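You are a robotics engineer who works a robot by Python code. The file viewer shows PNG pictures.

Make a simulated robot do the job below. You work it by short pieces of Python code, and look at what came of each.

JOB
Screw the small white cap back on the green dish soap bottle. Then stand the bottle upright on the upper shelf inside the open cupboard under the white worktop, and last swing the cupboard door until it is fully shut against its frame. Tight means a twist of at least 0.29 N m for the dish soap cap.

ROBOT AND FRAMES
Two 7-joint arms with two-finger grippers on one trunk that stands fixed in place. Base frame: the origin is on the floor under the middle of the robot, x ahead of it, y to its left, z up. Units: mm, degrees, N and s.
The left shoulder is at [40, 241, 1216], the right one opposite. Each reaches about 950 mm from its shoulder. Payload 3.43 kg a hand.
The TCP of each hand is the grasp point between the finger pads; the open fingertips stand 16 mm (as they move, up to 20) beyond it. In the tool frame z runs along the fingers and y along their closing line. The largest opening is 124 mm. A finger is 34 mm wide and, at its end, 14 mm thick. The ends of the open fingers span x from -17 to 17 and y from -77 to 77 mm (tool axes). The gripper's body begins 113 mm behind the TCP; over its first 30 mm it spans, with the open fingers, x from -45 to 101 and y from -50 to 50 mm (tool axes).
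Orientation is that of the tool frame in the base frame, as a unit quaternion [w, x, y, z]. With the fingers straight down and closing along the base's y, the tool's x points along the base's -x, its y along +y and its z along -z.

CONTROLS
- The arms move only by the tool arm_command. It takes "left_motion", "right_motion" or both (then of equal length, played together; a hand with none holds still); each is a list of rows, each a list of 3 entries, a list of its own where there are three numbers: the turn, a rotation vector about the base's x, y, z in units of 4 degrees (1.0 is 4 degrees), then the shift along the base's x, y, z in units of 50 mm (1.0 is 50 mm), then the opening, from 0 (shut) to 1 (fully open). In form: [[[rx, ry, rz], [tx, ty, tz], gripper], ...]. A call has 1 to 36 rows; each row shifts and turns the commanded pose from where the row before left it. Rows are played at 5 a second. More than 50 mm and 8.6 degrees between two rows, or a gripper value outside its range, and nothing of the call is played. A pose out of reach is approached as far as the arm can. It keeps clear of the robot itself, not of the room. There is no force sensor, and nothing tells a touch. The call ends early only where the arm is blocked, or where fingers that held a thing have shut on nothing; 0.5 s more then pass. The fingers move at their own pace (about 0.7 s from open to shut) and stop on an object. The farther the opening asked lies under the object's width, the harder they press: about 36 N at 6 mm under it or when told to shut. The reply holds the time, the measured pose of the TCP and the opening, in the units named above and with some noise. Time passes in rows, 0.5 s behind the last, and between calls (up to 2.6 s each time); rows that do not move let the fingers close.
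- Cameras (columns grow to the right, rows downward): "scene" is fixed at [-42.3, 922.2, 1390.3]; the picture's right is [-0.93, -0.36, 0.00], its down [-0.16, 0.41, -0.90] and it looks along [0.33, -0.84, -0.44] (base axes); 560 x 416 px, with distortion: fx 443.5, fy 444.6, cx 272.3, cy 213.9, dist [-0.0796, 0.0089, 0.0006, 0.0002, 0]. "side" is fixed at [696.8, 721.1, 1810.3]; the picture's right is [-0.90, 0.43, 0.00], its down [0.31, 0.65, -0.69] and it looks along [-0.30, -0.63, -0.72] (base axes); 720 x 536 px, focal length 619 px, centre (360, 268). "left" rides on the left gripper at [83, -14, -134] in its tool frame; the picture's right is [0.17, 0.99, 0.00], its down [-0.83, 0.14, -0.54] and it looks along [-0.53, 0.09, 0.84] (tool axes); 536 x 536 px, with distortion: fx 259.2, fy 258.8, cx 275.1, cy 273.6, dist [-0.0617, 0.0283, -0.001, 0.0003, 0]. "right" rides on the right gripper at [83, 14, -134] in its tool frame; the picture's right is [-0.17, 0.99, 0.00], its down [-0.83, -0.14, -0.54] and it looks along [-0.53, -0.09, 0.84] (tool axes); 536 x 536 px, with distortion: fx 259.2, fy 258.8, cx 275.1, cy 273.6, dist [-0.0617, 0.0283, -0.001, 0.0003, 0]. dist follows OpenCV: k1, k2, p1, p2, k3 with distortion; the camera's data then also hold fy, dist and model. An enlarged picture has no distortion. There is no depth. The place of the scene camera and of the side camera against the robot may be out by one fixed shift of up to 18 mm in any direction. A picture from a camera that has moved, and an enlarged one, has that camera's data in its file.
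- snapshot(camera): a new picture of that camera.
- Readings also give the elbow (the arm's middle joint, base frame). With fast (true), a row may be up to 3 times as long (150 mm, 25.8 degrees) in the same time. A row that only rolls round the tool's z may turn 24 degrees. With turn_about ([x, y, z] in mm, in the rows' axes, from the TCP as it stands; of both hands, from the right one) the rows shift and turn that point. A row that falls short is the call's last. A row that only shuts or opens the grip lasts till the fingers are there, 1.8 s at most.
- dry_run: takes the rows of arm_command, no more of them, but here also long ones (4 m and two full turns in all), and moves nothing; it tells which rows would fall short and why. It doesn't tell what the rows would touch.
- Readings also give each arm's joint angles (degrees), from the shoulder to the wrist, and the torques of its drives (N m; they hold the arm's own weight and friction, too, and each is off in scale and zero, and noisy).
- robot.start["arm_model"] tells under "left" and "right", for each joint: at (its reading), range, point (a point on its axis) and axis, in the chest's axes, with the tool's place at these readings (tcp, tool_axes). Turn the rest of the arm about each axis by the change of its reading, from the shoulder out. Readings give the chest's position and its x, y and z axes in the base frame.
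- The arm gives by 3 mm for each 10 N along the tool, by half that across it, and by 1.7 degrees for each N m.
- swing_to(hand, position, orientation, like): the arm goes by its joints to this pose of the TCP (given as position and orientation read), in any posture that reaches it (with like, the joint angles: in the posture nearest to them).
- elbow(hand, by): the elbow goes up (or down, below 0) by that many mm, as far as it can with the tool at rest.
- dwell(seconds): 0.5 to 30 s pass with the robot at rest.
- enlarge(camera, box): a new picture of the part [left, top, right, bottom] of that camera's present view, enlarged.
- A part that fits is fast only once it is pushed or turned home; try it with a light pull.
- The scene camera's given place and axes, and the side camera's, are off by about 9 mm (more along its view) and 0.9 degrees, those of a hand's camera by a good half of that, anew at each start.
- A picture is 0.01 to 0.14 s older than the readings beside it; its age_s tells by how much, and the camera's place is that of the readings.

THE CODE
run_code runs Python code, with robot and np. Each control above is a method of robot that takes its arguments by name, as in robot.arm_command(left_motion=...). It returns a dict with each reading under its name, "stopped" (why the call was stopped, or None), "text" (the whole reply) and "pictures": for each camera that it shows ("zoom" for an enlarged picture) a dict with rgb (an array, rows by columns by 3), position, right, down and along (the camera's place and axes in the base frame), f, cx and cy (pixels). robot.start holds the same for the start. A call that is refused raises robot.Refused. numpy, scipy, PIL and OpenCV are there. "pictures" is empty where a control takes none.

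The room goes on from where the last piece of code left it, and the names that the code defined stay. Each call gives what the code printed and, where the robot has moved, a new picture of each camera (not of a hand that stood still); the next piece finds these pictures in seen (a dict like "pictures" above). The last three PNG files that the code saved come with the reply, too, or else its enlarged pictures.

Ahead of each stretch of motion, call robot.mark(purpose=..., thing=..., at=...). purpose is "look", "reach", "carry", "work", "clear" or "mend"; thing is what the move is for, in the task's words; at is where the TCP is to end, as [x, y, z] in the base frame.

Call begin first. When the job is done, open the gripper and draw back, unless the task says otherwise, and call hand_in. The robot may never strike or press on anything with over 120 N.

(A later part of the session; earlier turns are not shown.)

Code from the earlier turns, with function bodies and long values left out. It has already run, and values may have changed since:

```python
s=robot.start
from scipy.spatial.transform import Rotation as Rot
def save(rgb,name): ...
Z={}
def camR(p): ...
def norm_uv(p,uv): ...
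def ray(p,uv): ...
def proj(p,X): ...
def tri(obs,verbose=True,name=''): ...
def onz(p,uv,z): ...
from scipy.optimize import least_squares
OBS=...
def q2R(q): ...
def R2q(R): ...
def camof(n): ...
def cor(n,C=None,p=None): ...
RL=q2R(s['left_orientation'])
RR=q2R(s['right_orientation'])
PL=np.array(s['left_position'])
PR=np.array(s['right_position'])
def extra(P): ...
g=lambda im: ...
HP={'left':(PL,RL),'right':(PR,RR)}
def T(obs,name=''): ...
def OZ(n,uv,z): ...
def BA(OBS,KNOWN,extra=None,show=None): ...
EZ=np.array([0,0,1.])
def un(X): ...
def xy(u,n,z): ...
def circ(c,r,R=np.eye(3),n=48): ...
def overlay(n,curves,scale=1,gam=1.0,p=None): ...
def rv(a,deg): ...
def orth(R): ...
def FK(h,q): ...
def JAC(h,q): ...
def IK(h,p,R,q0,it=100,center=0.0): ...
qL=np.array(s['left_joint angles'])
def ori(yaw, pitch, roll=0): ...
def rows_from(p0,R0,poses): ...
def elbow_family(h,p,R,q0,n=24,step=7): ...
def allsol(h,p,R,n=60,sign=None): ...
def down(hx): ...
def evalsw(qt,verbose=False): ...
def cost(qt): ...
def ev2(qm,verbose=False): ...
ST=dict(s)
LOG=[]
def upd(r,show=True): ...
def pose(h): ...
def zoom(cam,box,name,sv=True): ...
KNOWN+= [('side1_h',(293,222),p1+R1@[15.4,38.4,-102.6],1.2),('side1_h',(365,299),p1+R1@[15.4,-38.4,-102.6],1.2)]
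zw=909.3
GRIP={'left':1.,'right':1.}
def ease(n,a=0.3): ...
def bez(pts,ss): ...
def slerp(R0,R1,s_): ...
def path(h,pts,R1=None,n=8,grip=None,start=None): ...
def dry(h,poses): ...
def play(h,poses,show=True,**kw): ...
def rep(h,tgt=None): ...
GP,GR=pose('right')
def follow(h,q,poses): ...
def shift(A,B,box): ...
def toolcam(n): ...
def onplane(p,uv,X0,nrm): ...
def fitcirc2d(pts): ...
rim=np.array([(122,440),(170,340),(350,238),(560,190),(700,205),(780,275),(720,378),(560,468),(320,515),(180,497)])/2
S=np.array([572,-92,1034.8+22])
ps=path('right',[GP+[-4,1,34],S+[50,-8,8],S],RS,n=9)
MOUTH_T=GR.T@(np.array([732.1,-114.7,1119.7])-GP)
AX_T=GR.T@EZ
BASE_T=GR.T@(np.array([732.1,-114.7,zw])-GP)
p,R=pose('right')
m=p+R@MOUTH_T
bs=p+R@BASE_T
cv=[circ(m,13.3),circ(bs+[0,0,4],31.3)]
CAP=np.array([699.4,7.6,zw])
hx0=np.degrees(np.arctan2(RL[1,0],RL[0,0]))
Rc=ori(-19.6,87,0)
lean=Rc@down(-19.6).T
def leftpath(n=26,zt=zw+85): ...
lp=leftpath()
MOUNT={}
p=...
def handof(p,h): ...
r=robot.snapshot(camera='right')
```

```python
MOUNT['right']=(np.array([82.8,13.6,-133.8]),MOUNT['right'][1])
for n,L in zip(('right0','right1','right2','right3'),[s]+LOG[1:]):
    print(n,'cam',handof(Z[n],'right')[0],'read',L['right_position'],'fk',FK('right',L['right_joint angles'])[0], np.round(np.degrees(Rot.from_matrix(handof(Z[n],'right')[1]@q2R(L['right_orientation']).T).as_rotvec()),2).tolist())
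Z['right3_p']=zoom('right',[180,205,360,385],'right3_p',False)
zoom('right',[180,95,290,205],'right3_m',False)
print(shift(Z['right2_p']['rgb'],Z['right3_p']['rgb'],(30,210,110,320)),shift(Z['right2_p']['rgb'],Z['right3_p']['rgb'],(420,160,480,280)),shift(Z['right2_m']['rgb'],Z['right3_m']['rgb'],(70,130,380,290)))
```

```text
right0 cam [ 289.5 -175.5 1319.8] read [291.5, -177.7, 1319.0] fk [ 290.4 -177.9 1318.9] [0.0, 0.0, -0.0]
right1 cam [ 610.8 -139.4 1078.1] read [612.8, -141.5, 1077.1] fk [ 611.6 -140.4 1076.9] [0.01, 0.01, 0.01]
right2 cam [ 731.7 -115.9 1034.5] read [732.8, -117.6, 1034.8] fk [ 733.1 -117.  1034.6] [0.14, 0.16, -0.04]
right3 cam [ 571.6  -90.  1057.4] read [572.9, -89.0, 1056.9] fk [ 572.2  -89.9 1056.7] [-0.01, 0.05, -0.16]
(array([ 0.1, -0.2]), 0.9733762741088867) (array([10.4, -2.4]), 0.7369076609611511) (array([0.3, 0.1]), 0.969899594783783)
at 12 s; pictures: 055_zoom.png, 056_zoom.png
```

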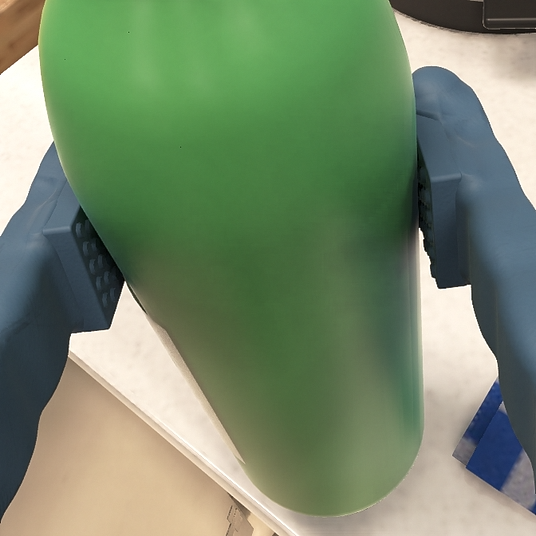

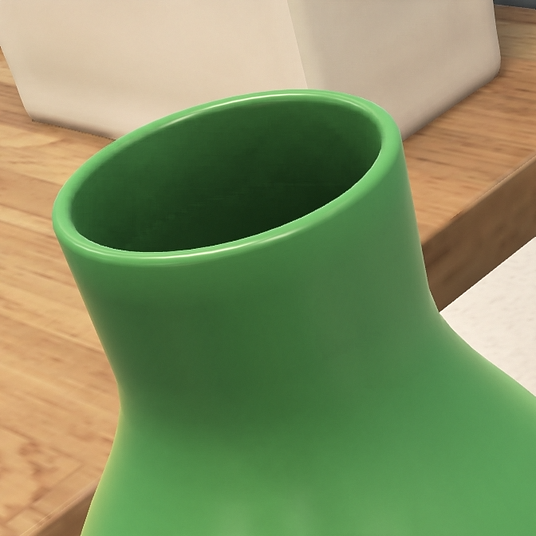

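```python
OFF={'left':np.zeros(3),'right':np.array([-2.0,2.15,0.9])}
HP={'left':(PL,RL),'right':(PR+OFF['right'],RR)}
KNOWN=KNOWN[:2]+[(n,uv,X+OFF['right'],sg) for n,uv,X,sg in KNOWN[2:]]
OBS['mouth2']=[('side2_b',(245.1,74.4)),('scene2_b',(256.2,53.8))]
COR,P=BA(OBS,KNOWN,extra,show=['mouth','mouth2','cap','wt_corner','cloth1','cloth80','shelf_r','door_tip_out','door_tip_in','handle_top','boltA'])
def toolcam(n):
    p=cor(n); P0,R0=handof(Z[n],camof(n)); q=dict(p); q['position']=R0.T@(p['position']-P0)
    for k in('right','down','along'): q[k]=R0.T@p[k]
    return q
tc=toolcam('right2_p'); print(tc['position'])
for uv,x in [((141,460),12.7),((863,360),12.7),((218,657),-12.7),((876,574),-12.7)]: print(onplane(tc,np.array(uv)/2,[x,0,0],np.array([1.,0,0])))
for z in(1119,1120,1121):
    c,r_,e=fitcirc2d(np.array([OZ('right2_m',uv,z)[:2] for uv in rim])); print(z,c,round(r_,2),e)
```

```text
scene [-1.03, 0.11, -0.15, 1.88, 8.73, 7.75] [0.13, 0.09, 0.1, 1.82, 2.77, 2.33]
side [0.07, 0.33, -0.23, 6.64, 8.13, 0.38] [0.11, 0.08, 0.08, 1.72, 2.19, 1.6]
left [0.31, 0.65, 0.08, -0.36, 5.18, 13.73] [0.07, 0.05, 0.05, 0.16, 0.61, 0.81]
right [0.06, -0.51, -0.27, 6.02, -0.99, 1.51] [0.07, 0.04, 0.05, 0.19, 0.66, 0.87]
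mouth [ 733.1 -118.5 1119.8] sd [0.7 0.4 0.7] px [0.5 0.2 1.  1.2 0.7]
cap [699.1   6.7 925.7] sd [0.7 0.5 0.9] px [0.2 0.7 0.3 0.9]
wt_corner [711.9 158.4 910. ] sd [0.7 0.7 0.9] px [0.9 0.3 1.2 0.9 1. ]
door_tip_out [158.1 283.6 875.6] sd [0.8 0.9 1.7] px [0.6 0.6 0.6]
door_tip_in [153.8 268.7 876.5] sd [0.8 0.8 1.7] px [0.1 0.3 0.3]
handle_top [211.6 309.4 840.5] sd [0.6 0.9 1.4] px [0.7 0.1 0.1 0.2]
shelf_r [ 413.1 -368.   522.9] sd [1.1 1.6 2.9] px [0.8 0.1 0.8 0.4]
cloth1 [ 567.2 -129.   911.3] sd [0.6 0.4 1. ] px [0.6 1.6 0.7 1.4]
cloth80 [ 575.9 -163.5  917. ] sd [0.6 0.5 1.2] px [0.2 1.2 0.9]
boltA [ -32.4 -242.1   51.5] sd [1.  1.2 4.3] px [1.1 0.2 0.5]
mouth2 [ 732.1 -116.  1119.8] sd [0.9 1.4 1.2] px [0. 0.]
side_f [0.8 2.6]
side_f [-0.3  2.2]
side_f [3.1 2.8]
side_f [2.1 1.2]
side1_h [-1.1 -1. ]
side1_h [-1.2  1. ]
A [12.3 62.2  3.9] [1.1 1.3 0.4 0.5]
B [ 12.3  55.5 -21. ] [0.2 0.9 0.8 0.7]
C [-12.3  55.5 -21. ] [0.9 0.3 0.9 1.4]
D [  14.8   37.6 -104. ] [2.9 1.8 0.1 1.2]
[  81.8   19.5 -132. ]
[ 12.7 -31.7 -21.1]
[ 12.7  32.3 -20.8]
[-12.7 -32.6 -18.9]
[-12.7  32.3 -18.5]
1119 [ 732.8 -115.9] 12.61 [ 0.1  0.1 -0.   0.1 -0.2  0.1  0.1  0.1 -0.2 -0.1]
1120 [ 730.4 -116.9] 12.28 [ 0.1  0.1 -0.   0.1 -0.2  0.1  0.1  0.1 -0.2 -0.1]
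1121 [ 727.9 -117.8] 11.95 [ 0.1  0.1 -0.   0.1 -0.2  0.1  0.1  0.1 -0.2 -0.1]
at 12 s; pictures: none, as the robot has not moved
```

```python
zw=909.6; W0=P['wt_corner'].copy(); W0[2]=0
CAP=np.array([699.1,6.7,zw])
def sync(h):
    p=robot.snapshot(camera=h)['pictures'][h]; P0,R0=handof(p,h); TP[h]=(P0,R0); return p
TP={}
def pose(h): return TP[h]
sync('left');sync('right')
def play(h,poses,show=True,**kw):
    rows=rows_from(*pose(h),poses)
    r=upd(robot.arm_command(**{h+'_motion':rows},**kw),False); GRIP[h]=poses[-1][2]
    TP[h]=(np.array(poses[-1][0]),poses[-1][1])
    if r['stopped']: TP[h]=(np.array(ST[h+'_position'])+OFF[h],q2R(ST[h+'_orientation']))
    if show: rep(h,poses[-1])
    return r
def rep(h,tgt=None):
    p,R=np.array(ST[h+'_position'])+OFF[h],q2R(ST[h+'_orientation'])
    print('t',ST['time'],'stopped',ST['stopped'],h,p,'w',ST[h+'_width'],'q',ST[h+'_joint angles'],'tau',ST[h+'_joint torques'],'elbow',ST[h+'_elbow'])
    if tgt is not None: print('   err',p-tgt[0],np.round(np.degrees(Rot.from_matrix(R@tgt[1].T).as_rotvec()),2).tolist())
GP,GR=handof(Z['right2'],'right'); mm=np.array([731.6,-116.2,1119.6])
MOUTH_T=GR.T@(mm-GP); AX_T=GR.T@EZ; BASE_T=GR.T@(np.array([mm[0],mm[1],zw])-GP); print(MOUTH_T,BASE_T)
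lp=leftpath(25,zw+75)
if dry('left',lp):
    robot.mark(purpose='reach',thing='small white cap',at=(CAP+[0,0,22]).tolist())
    r=play('left',lp)
```

```text
[ 79.8   0.2 -29.5] [-117.3    0.3   43. ]
dry: every row is in reach
t 18.0 stopped None left [696.3   6.5 983.7] w 67.9 q [86.7, -3.3, -75.3, 35.6, -142.8, 114.0, -19.3] tau [38.25, -1.1, 4.27, 0.71, 0.0, -0.03, -0.07] elbow [402.9, 190.6, 1203.6]
   err [ 0.2 -1.2 -0.9] [0.18, 0.06, 0.13]
at 18 s; pictures: scene, left, side
```

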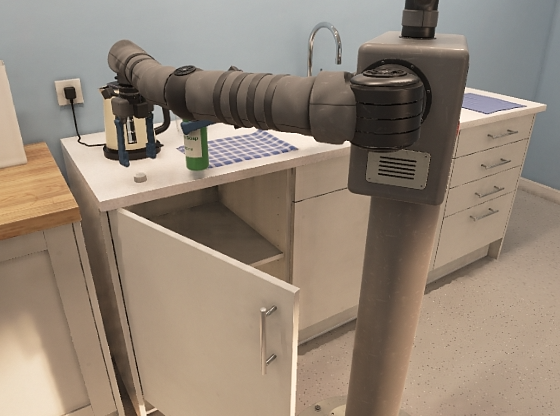

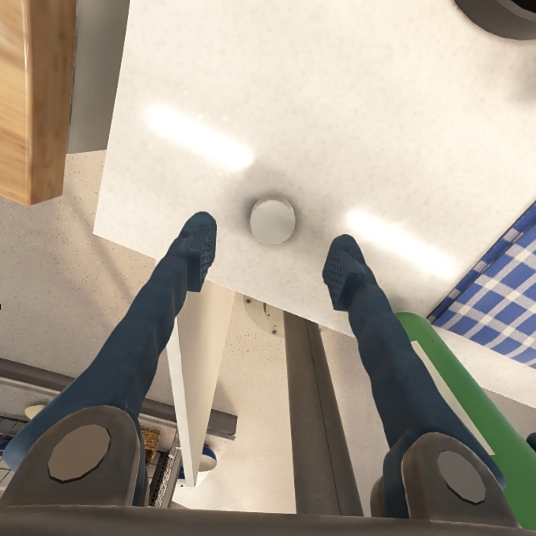

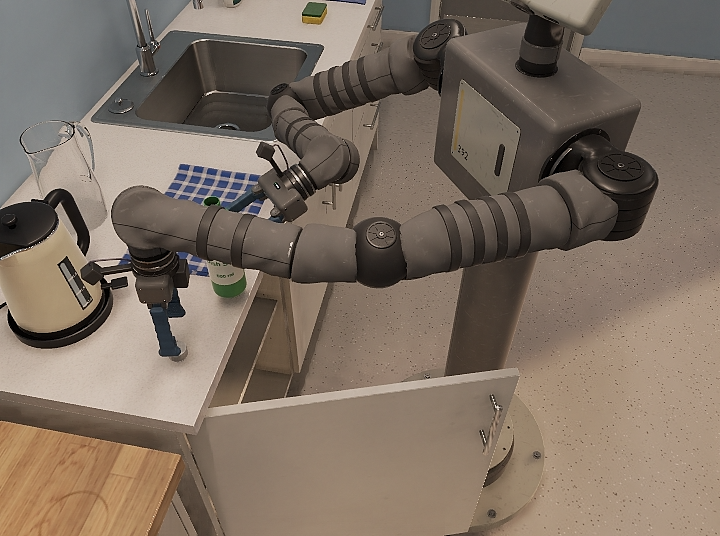

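```python
Z['left4']=sync('left'); print(pose('left')[0])
a=zoom('left',[228,175,318,265],'left4_c',False); b=zoom('scene',[95,130,185,200],'scene4_c',False); c=zoom('left',[60,190,150,280],'left4_w',False)
cv=[circ(P['cap'],16.7),circ(CAP,16.7)]
save(np.hstack([overlay('left4_c',cv),overlay('left4_w',[circ(P['wt_corner'],2)])]),'a.png')
p,R=pose('left')
tips=[[p+R@[x,y,19] for x in(-17,17)] for y in(-40,40)]
save(overlay('scene4_c',cv+tips,2,0.7),'b.png'); save(a['rgb'],'c.png')
```

```text
[696.7   7.9 983.9]
at 18 s; pictures: a.png, b.png, c.png
```

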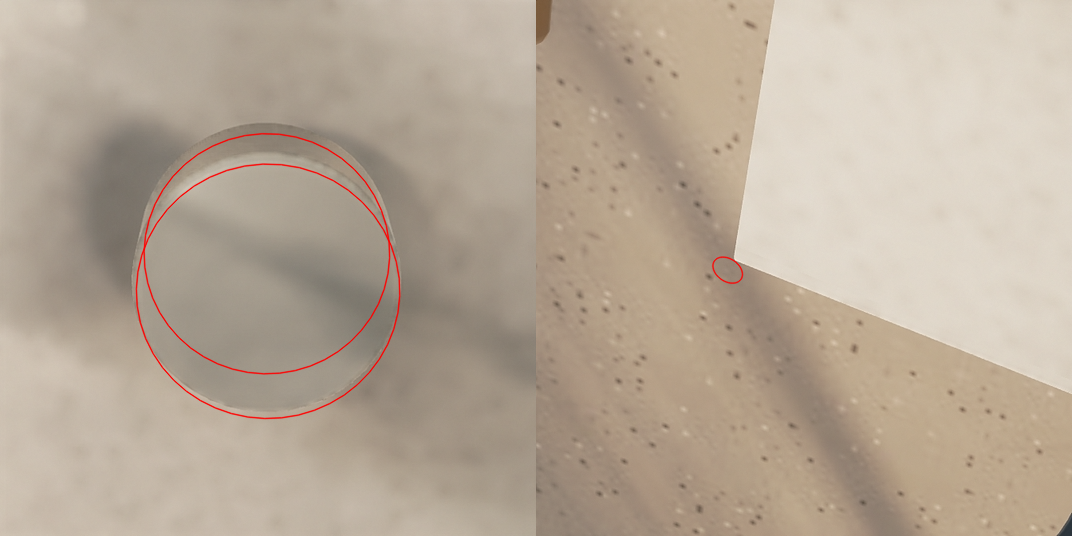

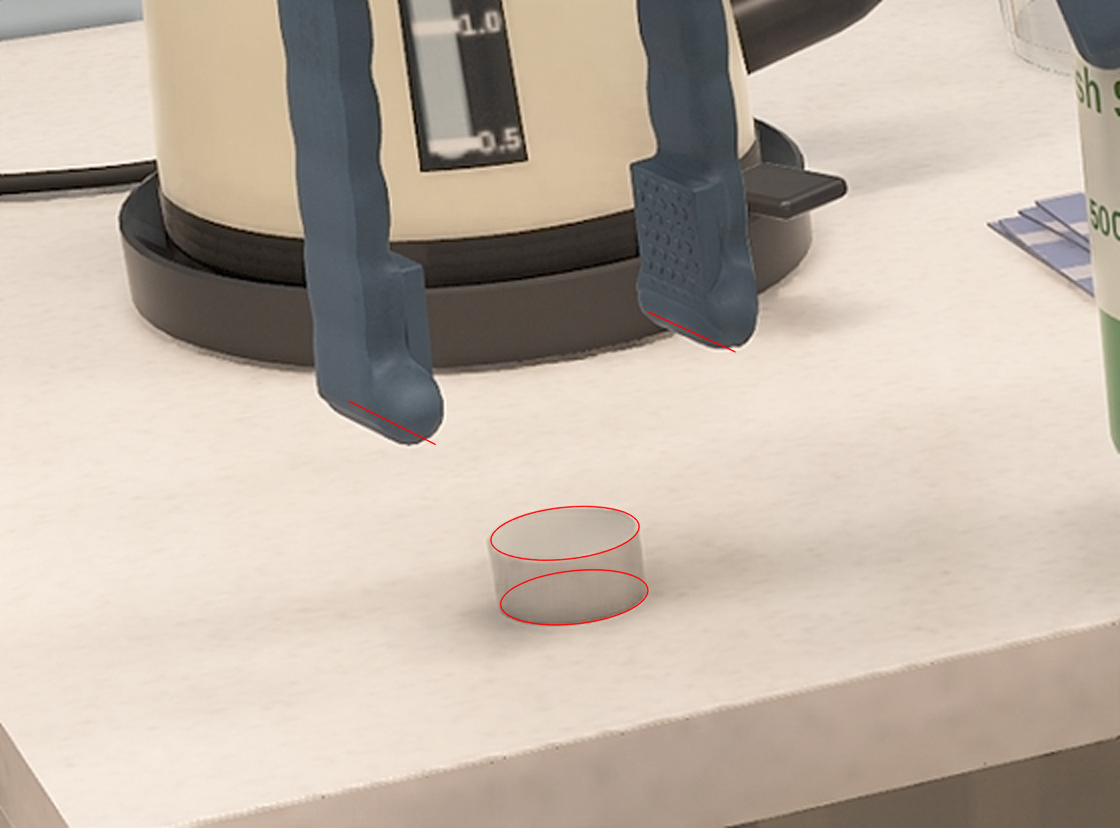

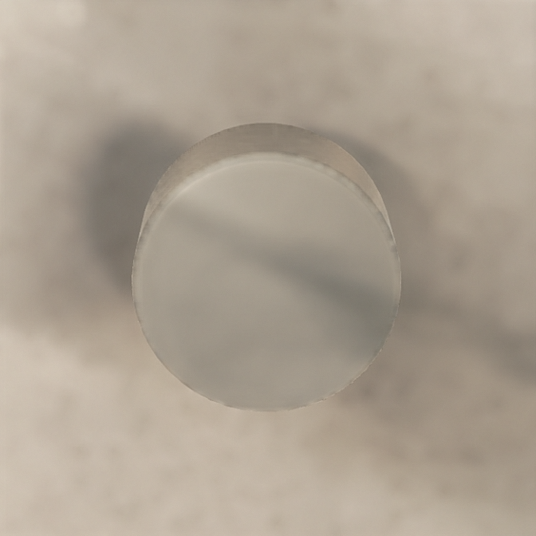

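```python
uv=proj(cor('left4_c'),P['cap'])[0]+[-2,-9.5]
OBS['cap'].append(('left4_c',tuple(uv))); OBS['wt_corner'].append(('left4_w',(199,260)))
COR,P=BA(OBS,KNOWN,extra,show=['mouth','mouth2','cap','wt_corner','cloth1','shelf_r'])
ce=np.array([(266,152),(266,411),(132,283),(401,283),(170,372),(365,369)])
for z in(925,926): print(fitcirc2d(np.array([OZ('left4_c',uv,z)[:2] for uv in ce])))
print(toolcam('left4_c')['position'])
```

```text
scene [-0.99, 0.13, -0.23, 1.33, 9.78, 8.64] [0.13, 0.09, 0.1, 1.78, 2.69, 2.09]
side [0.15, 0.37, -0.26, 5.75, 9.99, 0.42] [0.1, 0.08, 0.08, 1.65, 2.07, 1.41]
left [0.39, 0.65, 0.07, -0.36, 5.95, 14.35] [0.06, 0.04, 0.05, 0.15, 0.53, 0.59]
right [0.14, -0.49, -0.3, 5.89, -0.16, 2.3] [0.06, 0.04, 0.05, 0.17, 0.57, 0.62]
mouth [ 733.4 -118.4 1119. ] sd [0.6 0.3 0.5] px [0.8 0.3 0.8 1.2 1.5]
cap [699.4   6.8 924.9] sd [0.4 0.3 0.5] px [0.5 0.6 0.1 1.1 1.5]
wt_corner [712.1 158.  908.8] sd [0.4 0.5 0.5] px [1.2 0.1 0.8 0.7 2.6 3.4]
shelf_r [ 412.7 -367.7  523.6] sd [1.  1.6 2.6] px [0.8 0.1 0.9 0.4]
cloth1 [ 567.3 -128.9  910.8] sd [0.5 0.4 0.7] px [0.6 1.6 0.6 1.4]
mouth2 [ 732.5 -115.8 1119.1] sd [0.7 1.4 1.1] px [0.1 0.1]
side_f [1.6 1.2]
side_f [0.4 1.2]
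side_f [3.8 2.2]
side_f [2.8 0.9]
side1_h [-0.6 -1.9]
side1_h [-0.7 -0. ]
A [12.1 61.6  2.8] [1.3 1.4 0.3 0.6]
B [ 12.2  54.8 -21.9] [0.2 0.9 1.  0.8]
C [-12.2  54.9 -21.9] [1.  0.4 0.9 1.5]
D [  14.6   37.1 -104.1] [3.1 1.8 0.2 1.3]
(array([699.6,   6.8]), np.float64(16.97747525617357), array([-0.1, -0. ,  0. ,  0.1,  0. , -0. ]))
(array([699.9,   6.8]), np.float64(16.886916461816586), array([-0.1, -0. ,  0. ,  0.1,  0. , -0. ]))
[  70.1  -11.8 -124.9]
at 18 s; pictures: none, as the robot has not moved
```

```python
zw=908.8; W0=P['wt_corner'].copy(); W0[2]=0
mm=np.array([732.0,-116.1,1119.0]); MOUTH_T=GR.T@(mm-GP); BASE_T=GR.T@(np.array([mm[0],mm[1],zw])-GP)
GC=np.array([699.0,7.0,930.7])
lp=path('left',[GC],Rc,n=5,grip=52/124)
lp+=[(GC,Rc,0.33),(GC,Rc,0.0)]
if dry('left',lp):
    robot.mark(purpose='reach',thing='small white cap',at=GC.tolist())
    r=play('left',lp); print(r['text'].split('\n')[-4:])
```

```text
dry: every row is in reach
t 20.5 stopped None left [698.9   6.2 932.1] w 33.9 q [82.4, -4.7, -75.3, 32.3, -142.4, 108.1, -18.7] tau [37.75, -1.51, 3.43, 1.21, -0.05, -0.08, -0.1] elbow [397.5, 183.0, 1175.7]
   err [-0.1 -0.8  1.4] [0.09, 0.19, -0.32]
['right_elbow: [309.5, -440.4, 1061.3]', "left joints allow a turn about the tool's z of: [160.0, -190.0]", 'chest position: [-0.2, 0.2, 1215.5]', 'chest axes: [[1.0, 0.0, -0.0001], [0.0, 1.0, 0.0], [0.0001, 0.0, 1.0]]']
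at 21 s; pictures: scene, left, side
```

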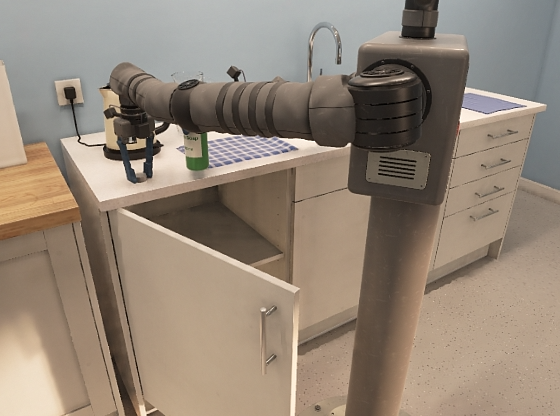

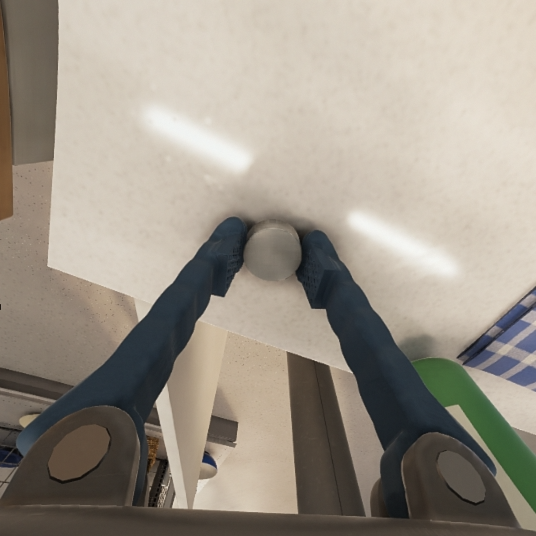

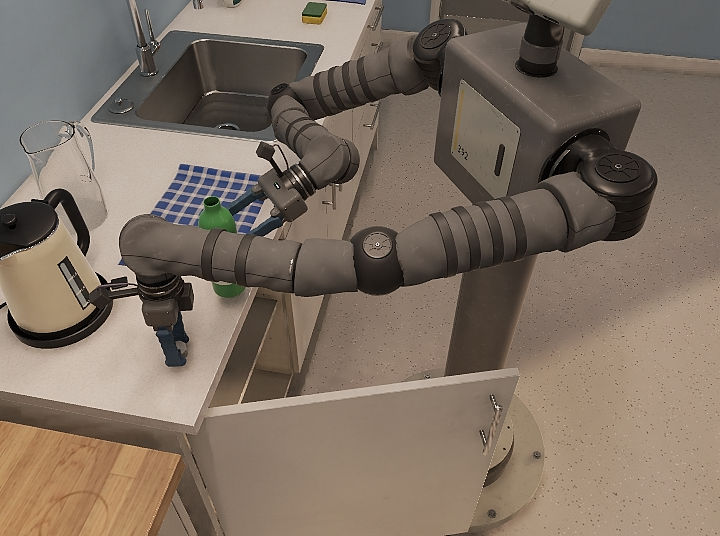

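```python
Z['left5']=sync('left'); print(pose('left')[0]); CP,CR=pose('left')
a=zoom('left',[228,205,318,295],'left5_c',False); b=zoom('scene',[105,150,175,200],'scene5_c',False)
cv=[circ(P['cap'],17),circ([*P['cap'][:2],zw],17)]
save(np.hstack([overlay('left5_c',cv),overlay('left5_c',[])]),'a.png')
save(overlay('scene5_c',cv,2,0.7),'b.png')
```

```text
[699.4   8.4 930.8]
at 21 s; pictures: a.png, b.png
```

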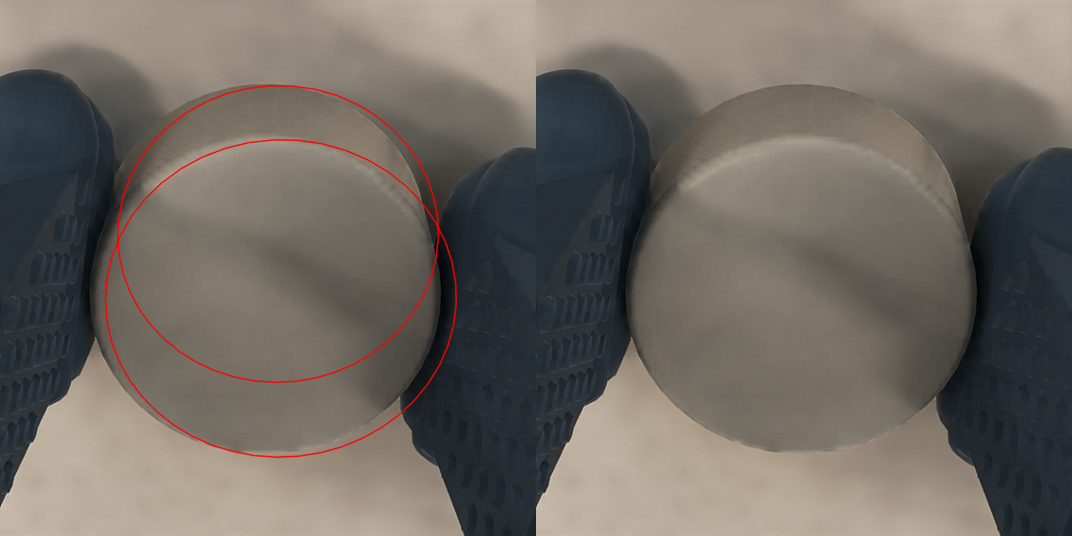

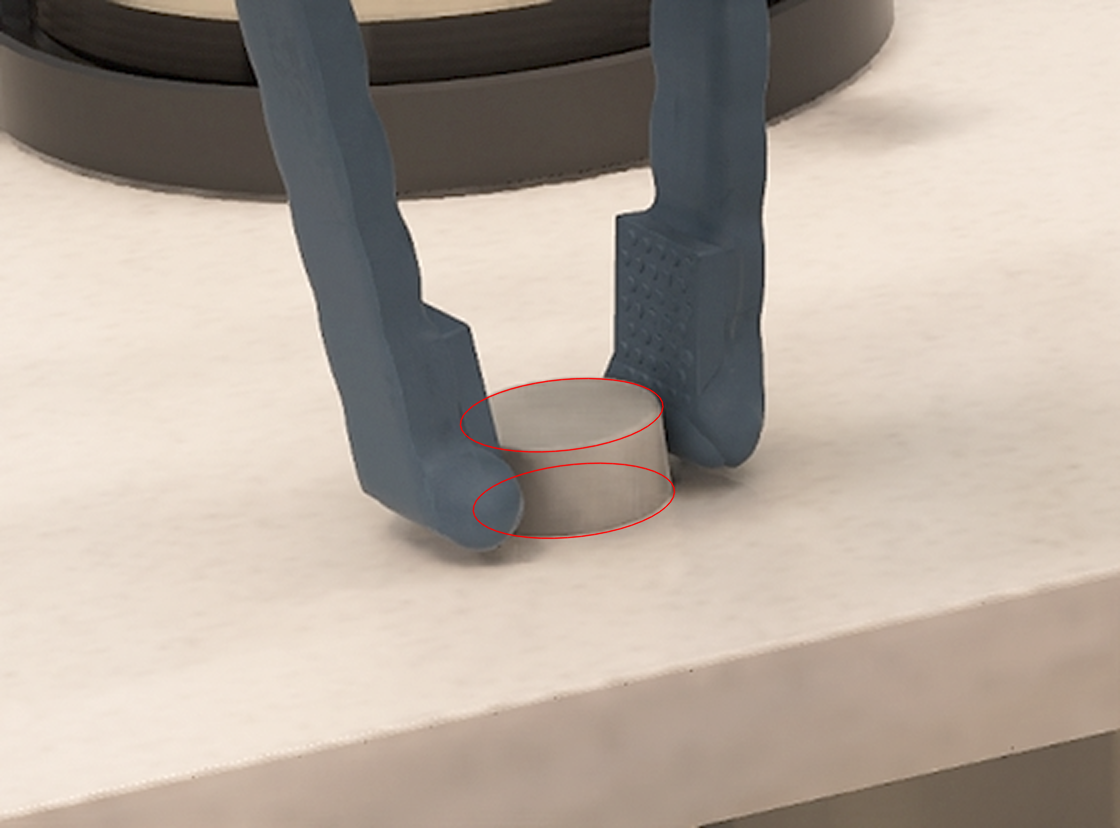

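```python
def fitcirc_axis(p,uvs,axis,rad):
    # centre of a circle of known radius and axis from edge pixels
    axis=axis/np.linalg.norm(axis); e1=np.cross(axis,[0.3,1,0.1]);e1/=np.linalg.norm(e1);e2=np.cross(axis,e1)
    o=p['position']; ds=np.array([ray(p,uv)[1] for uv in uvs]); sg=np.sign(ds[0]@axis); Q=ds/np.abs(ds@axis)[:,None]
    c,r_,e=fitcirc2d(np.stack([Q@e1,Q@e2],1)); k=rad/r_
    return o+k*(c[0]*e1+c[1]*e2+sg*axis),e*k
CAX_T=CR.T@EZ
ce5=[(265,133),(265,452),(90,293),(440,293),(140,404),(395,400)]
CT_T,e=fitcirc_axis(toolcam('left5_c'),ce5,CAX_T,17.0); print(CT_T,e,np.round(CAX_T,3).tolist(),CR.T@(P['cap']-CP))
sync('right'); p,R=pose('right'); M=p+R@MOUTH_T; MAX=R@AX_T; print('mouth',M,np.round(MAX,4).tolist(), T([('side3_b',(301.5,73)),('scene3_b',(270.5,50))]))
CB_T=np.array([CT_T[0],CT_T[1],6.0])-16.1*CAX_T; print(CB_T)
def carry(turn,n,gap):
    ss=ease(n,0.15); c0=CP+CR@CB_T; c1=M+[0,0,gap]
    pp=bez([c0,c0+[-10,3,190],c0+[-25,-15,285],c1+[8,6,45],c1],ss)
    out=[]
    for c,s_ in zip(pp,ss):
        R_=rv(EZ,turn*s_)@CR; out.append((c-R_@CB_T,R_,0.))
    return out
lp=carry(175,25,7)
fl=follow('left',np.array(ST['left_joint angles']),lp)
for (q,e),p_ in list(zip(fl,lp))[::2]: print(p_[0].round(),q.round(),round(e),np.linalg.norm((p_[0]-M)[:2]).round())
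sc=[(M-[0,0,10]-rv(EZ,-a)@lp[-1][1]@CB_T,rv(EZ,-a)@lp[-1][1],0) for a in np.arange(0,360,8)]
for a,(q,e) in list(zip(np.arange(0,360,8),follow('left',fl[-1][0],sc)))[::4]: print(a,q.round(),round(e))
dry('left',lp)
```

```text
[ 0.5 -0.   6.3] [ 0.   0.  -0.  -0.1 -0.   0. ] [0.05, 0.001, -0.999] [0.3 1.5 6. ]
 [ 572.2  -88.5 1141.1] res [0.1 0.1]
mouth [ 572.1  -90.5 1141.7] [0.0, -0.0015, 1.0] [ 572.2  -88.5 1141.1]
[-0.3 -0.  22.1]
[699.   8. 934.] [  83.   -4.  -75.   33. -143.  108.  -17.] 0 161.0
[698.   9. 958.] [  84.   -4.  -75.   35. -144.  112.   -6.] 0 160.0
[696.   8. 992.] [  87.   -4.  -74.   35. -146.  116.    7.] 0 158.0
[ 693.    7. 1025.] [  90.   -5.  -73.   34. -148.  121.   20.] 0 155.0
[ 689.    4. 1058.] [  93.   -7.  -73.   31. -150.  126.   33.] 0 150.0
[ 683.    0. 1091.] [  96.   -9.  -72.   27. -152.  130.   44.] 0 143.0
[ 675.   -6. 1122.] [ 100.  -12.  -72.   21. -154.  134.   55.] 0 133.0
[ 663.  -16. 1152.] [ 104.  -17.  -72.   12. -155.  137.   64.] 0 117.0
[ 646.  -30. 1177.] [ 107.  -19.  -73.   10. -156.  142.   78.] 0 95.0
[ 624.  -49. 1192.] [ 111.  -23.  -74.    2. -156.  144.   87.] 23 66.0
[ 599.  -70. 1195.] [ 114.  -23.  -78.    2. -154.  145.   94.] 79 33.0
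[ 578.  -87. 1182.] [ 115.  -23.  -81.    2. -154.  144.   98.] 135 6.0
[ 573.  -91. 1171.] [ 114.  -23.  -83.    2. -153.  143.  101.] 150 1.0
0 [ 113.  -23.  -83.    2. -151.  140.  100.] 166
32 [ 111.  -23.  -87.    2. -150.  141.   66.] 163
64 [ 110.  -23.  -88.    2. -149.  139.   32.] 175
96 [ 110.  -23.  -89.    2. -148.  136.   -2.] 189
128 [ 110.  -23.  -89.    2. -146.  134.  -37.] 200
160 [ 110.  -23.  -89.    2. -145.  135.  -72.] 203
192 [ 109.  -23.  -90.    2. -145.  137. -105.] 197
224 [ 108.  -23.  -91.    2. -146.  140. -138.] 185
256 [ 108.  -23.  -92.    2. -147.  144. -168.] 171
288 [  98.  -20.  -98.    2. -118.  164. -172.] 186
320 [ 105.   -7.  -82.   49. -129.  133. -156.] 0
352 [ 118.   -9. -111.   47.  -90.  115. -172.] 38
dry: every row is in reach
at 21 s; pictures: scene, side
```

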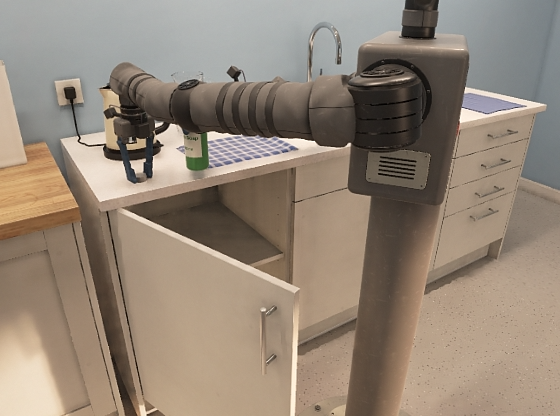

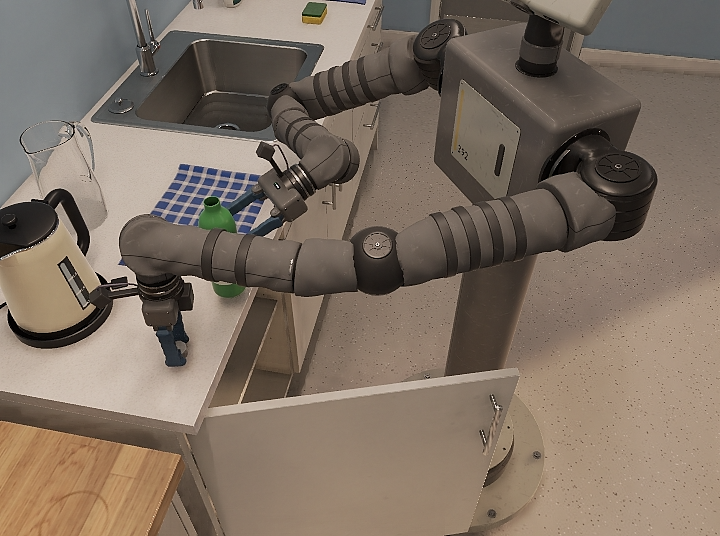

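```python
M=np.array([572.1,-89.5,1141.4])
def carry(turn,n,gap):
    ss=ease(n,0.15); c0=CP+CR@CB_T; c1=M+[0,0,gap]
    pp=bez([c0,c0+[-10,4,90],np.array([620,30,1200]),c1+[4,12,45],c1],ss)
    out=[]
    for c,s_ in zip(pp,ss):
        R_=rv(EZ,turn*s_)@CR; out.append((c-R_@CB_T,R_,0.))
    return out
lp=carry(175,25,7)
fl=follow('left',np.array(ST['left_joint angles']),lp)
for (q,e),p_ in list(zip(fl,lp))[::2]: print(p_[0].round(),q.round(),round(e),np.linalg.norm((p_[0]-M)[:2]).round())
sc=[(M-[0,0,10]-rv(EZ,-a)@lp[-1][1]@CB_T,rv(EZ,-a)@lp[-1][1],0) for a in np.arange(0,360,8)]
for a,(q,e) in list(zip(np.arange(0,360,8),follow('left',fl[-1][0],sc)))[::4]: print(a,q.round(),round(e))
print(max(np.linalg.norm(r_[0]) for r_ in rows_from(*pose('left'),lp))*4)
```

```text
[699.   9. 934.] [  82.   -4.  -75.   33. -143.  109.  -17.] 0 160.0
[695.  10. 957.] [  84.   -3.  -75.   37. -144.  112.   -5.] 0 158.0
[688.  10. 988.] [  86.   -2.  -74.   41. -147.  117.   10.] 0 153.0
[ 680.   10. 1019.] [  88.   -1.  -73.   43. -149.  123.   24.] 0 147.0
[ 670.    9. 1050.] [  90.   -1.  -72.   45. -151.  128.   38.] 0 139.0
[ 660.    6. 1080.] [  93.   -1.  -71.   46. -154.  134.   51.] 0 130.0
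[ 648.    1. 1109.] [  95.   -2.  -70.   46. -156.  140.   64.] 0 118.0
[ 635.   -6. 1137.] [  98.   -3.  -70.   45. -159.  145.   76.] 0 104.0
[ 620.  -18. 1163.] [ 100.   -4.  -69.   44. -162.  151.   89.] 0 86.0
[ 604.  -36. 1184.] [ 102.   -6.  -68.   43. -164.  156.  103.] 0 62.0
[ 587.  -61. 1193.] [ 103.   -9.  -67.   43. -164.  157.  119.] 0 32.0
[ 575.  -84. 1181.] [ 102.  -11.  -66.   44. -164.  156.  138.] 0 6.0
[ 573.  -90. 1170.] [ 100.  -11.  -65.   45. -164.  155.  146.] 0 1.0
0 [  98.  -10.  -65.   48. -164.  154.  148.] 0
32 [ 100.  -10.  -70.   48. -156.  149.  121.] 0
64 [ 101.   -9.  -74.   50. -148.  143.   95.] 0
96 [ 103.   -7.  -77.   53. -142.  138.   68.] 0
128 [ 104.   -5.  -79.   56. -135.  133.   41.] 0
160 [ 105.   -4.  -82.   58. -130.  128.   13.] 0
192 [ 106.   -3.  -84.   59. -124.  125.  -17.] 0
224 [ 107.   -2.  -86.   58. -119.  122.  -49.] 0
256 [ 109.   -3.  -90.   55. -114.  121.  -82.] 0
288 [ 110.   -5.  -93.   52. -110.  121. -116.] 0
320 [ 111.   -6.  -96.   49. -107.  122. -150.] 0
352 [ 118.   -9. -111.   48.  -90.  115. -172.] 37
7.856469085427871
at 21 s; pictures: none, as the robot has not moved
```

```python
lp=carry(186,26,7)
if dry('left',lp):
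    robot.mark(purpose='carry',thing='small white cap',at=(lp[-1][0]-[0,0,17]).tolist())
    r=play('left',lp); print(r['text'].split('\n')[-3])
```

```text
dry: every row is in reach
t 26.4 stopped None left [ 571.7  -90.7 1170.7] w 33.9 q [105.4, -9.1, -78.5, 44.9, -137.2, 140.3, 169.1] tau [33.72, 3.11, 4.43, -0.45, -0.07, 0.11, 0.01] elbow [381.3, 152.0, 1318.8]
   err [-1.2 -1.   0.2] [-0.15, 0.15, 0.44]
left joints allow a turn about the tool's z of: [350.0, -10.0]
at 26 s; pictures: scene, left, side
```

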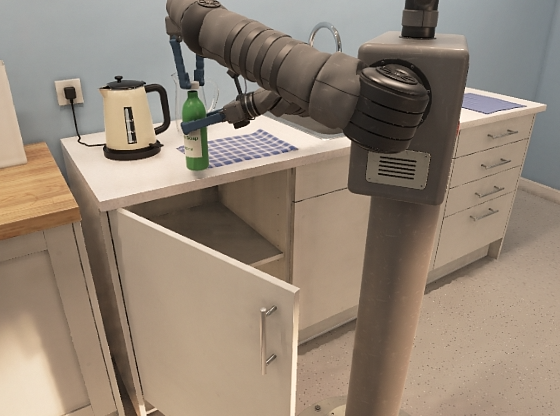

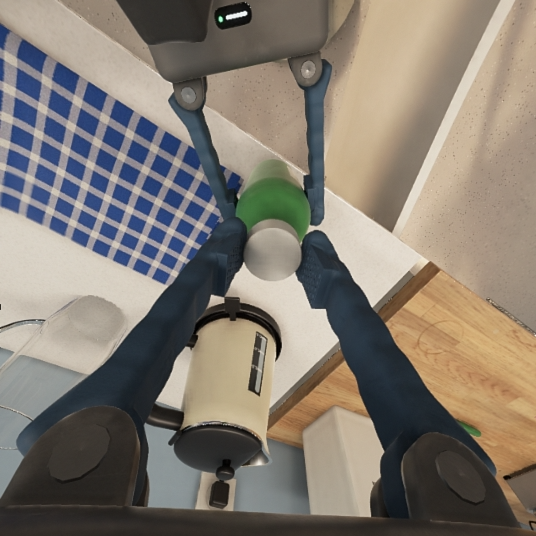

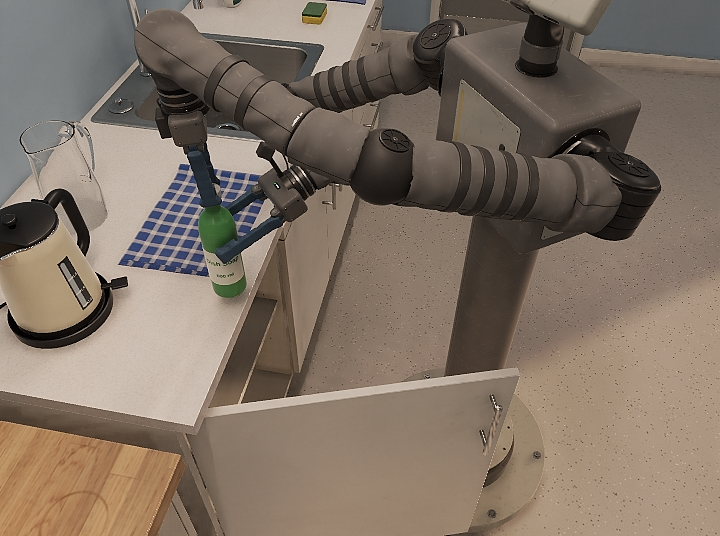

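```python
Z['left6']=sync('left'); Z['right6']=sync('right'); print(pose('left')[0],pose('right')[0])
a=zoom('right',[140,25,310,195],'right6_m',False); b=zoom('scene',[160,60,230,110],'scene6_m',False); c=zoom('left',[228,205,318,295],'left6_c',False); d=zoom('side',[180,170,245,235],'side6_m',False)
p,R=pose('left'); cb=p+R@CB_T; print('cap bottom',cb,np.round(R@CAX_T,4).tolist())
save(overlay('right6_m',[],2,0.8),'a.png');save(overlay('scene6_m',[],2,0.8),'b.png');save(np.hstack([overlay('left6_c',[]),overlay('side6_m',[])[:,100:620]]),'c.png')
```

```text
[ 571.8  -90.6 1170.3] [ 571.9  -90.3 1057.3]
cap bottom [ 570.9  -90.4 1148.3] [0.0051, 0.0015, 1.0]
at 26 s; pictures: a.png, b.png, c.png
```

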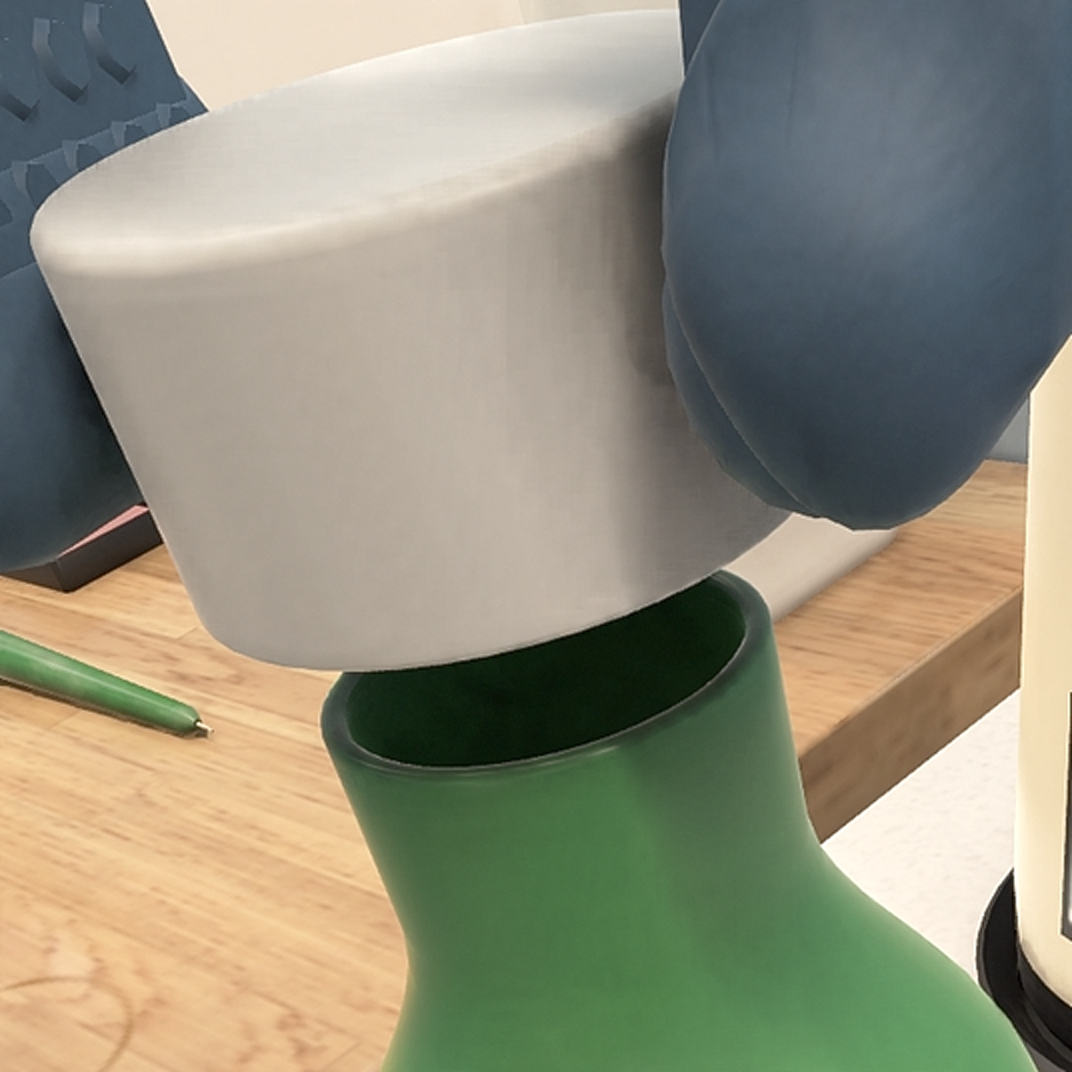

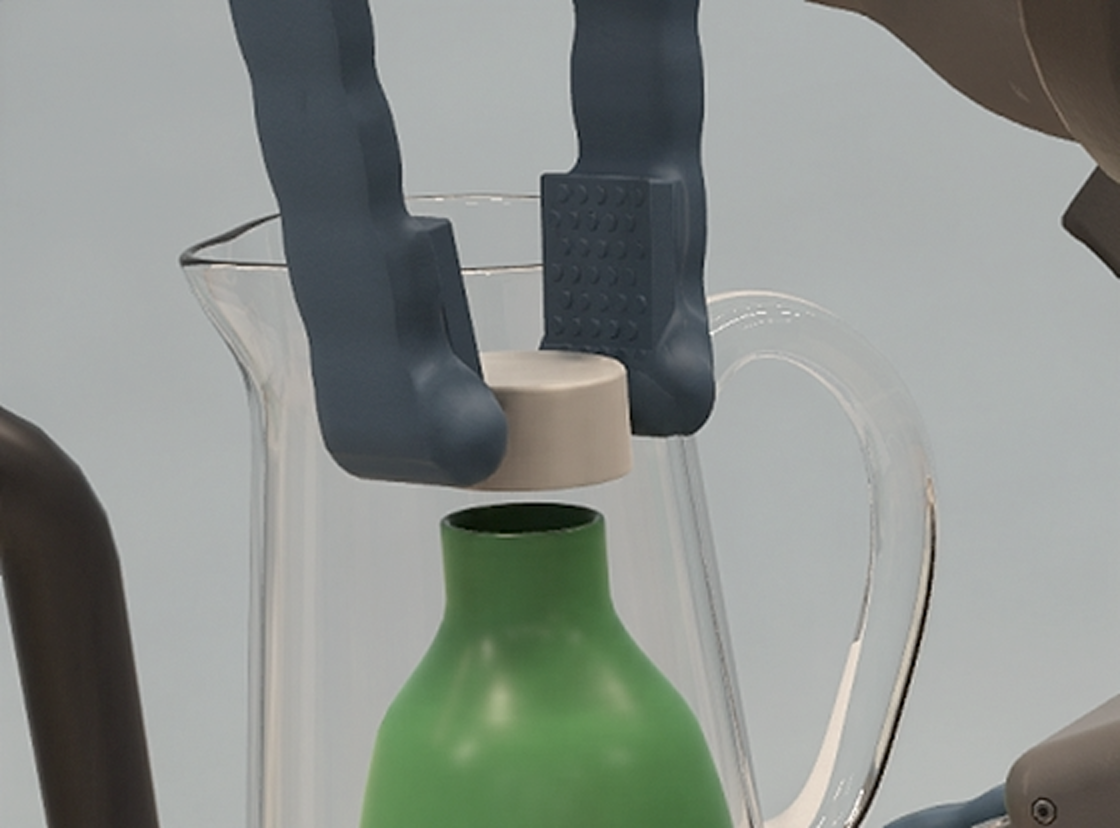

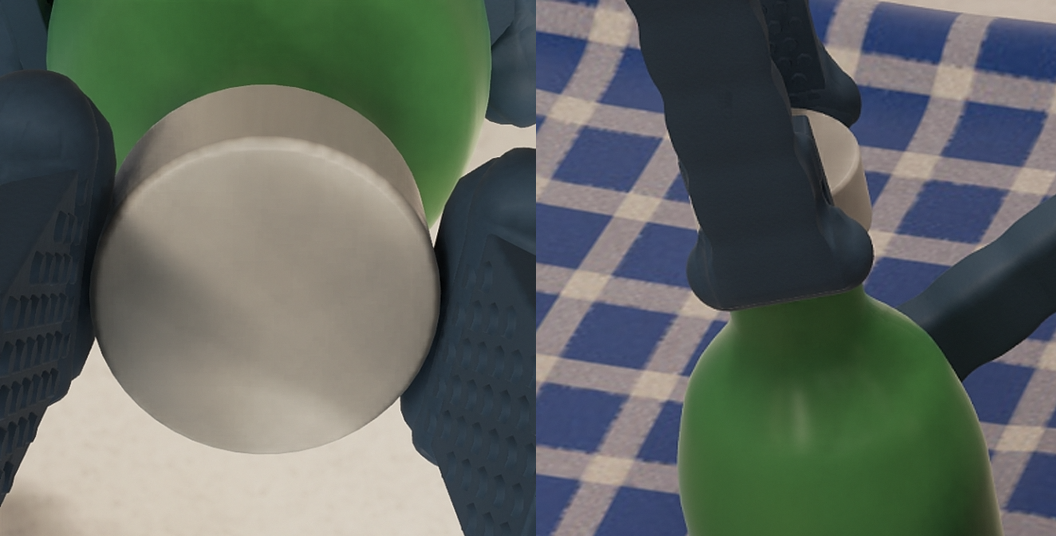

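```python
def fitcyl(obs,c0,rad=None):
    def f(x):
        r=[]
        for n,uv in obs:
            o,d=ray(cor(n),np.array(uv)); nr=np.cross(d,EZ); nr/=np.linalg.norm(nr)
            r.append(abs((np.array([x[0],x[1],0])-o)@nr)-(x[2] if rad is None else rad))
        return r
    sol=least_squares(f,[c0[0],c0[1],14.]); return sol.x,np.round(sol.fun,2).tolist()
h2=lambda n,l:[(n,np.array(u)/2) for u in l]
nk,e=fitcyl(h2('right6_m',[(324,735),(388,895),(771,625),(804,800)])+h2('scene6_m',[(441,530),(444,585),(605,525),(609,585)]),M); print(np.round(nk,2).tolist(),e)
cc,e=fitcyl(h2('right6_m',[(36,257),(198,610)])+h2('scene6_m',[(627,380),(633,460)]),M,17.); print(np.round(cc,2).tolist(),e)
cv=[circ([cc[0],cc[1],1148.3],17),circ([cc[0],cc[1],1164.2],17),circ([nk[0],nk[1],1141.4],nk[2])]
save(overlay('right6_m',cv,2,0.8),'a.png');save(overlay('scene6_m',cv,2,0.8),'b.png')
```

```text
[573.42, -90.09, 13.41] [-0.07, 0.12, 0.02, 0.03, -0.14, 0.1, -0.0, -0.05]
[571.98, -90.92, 14.0] [0.02, -0.02, -0.04, 0.04]
at 26 s; pictures: a.png, b.png
```

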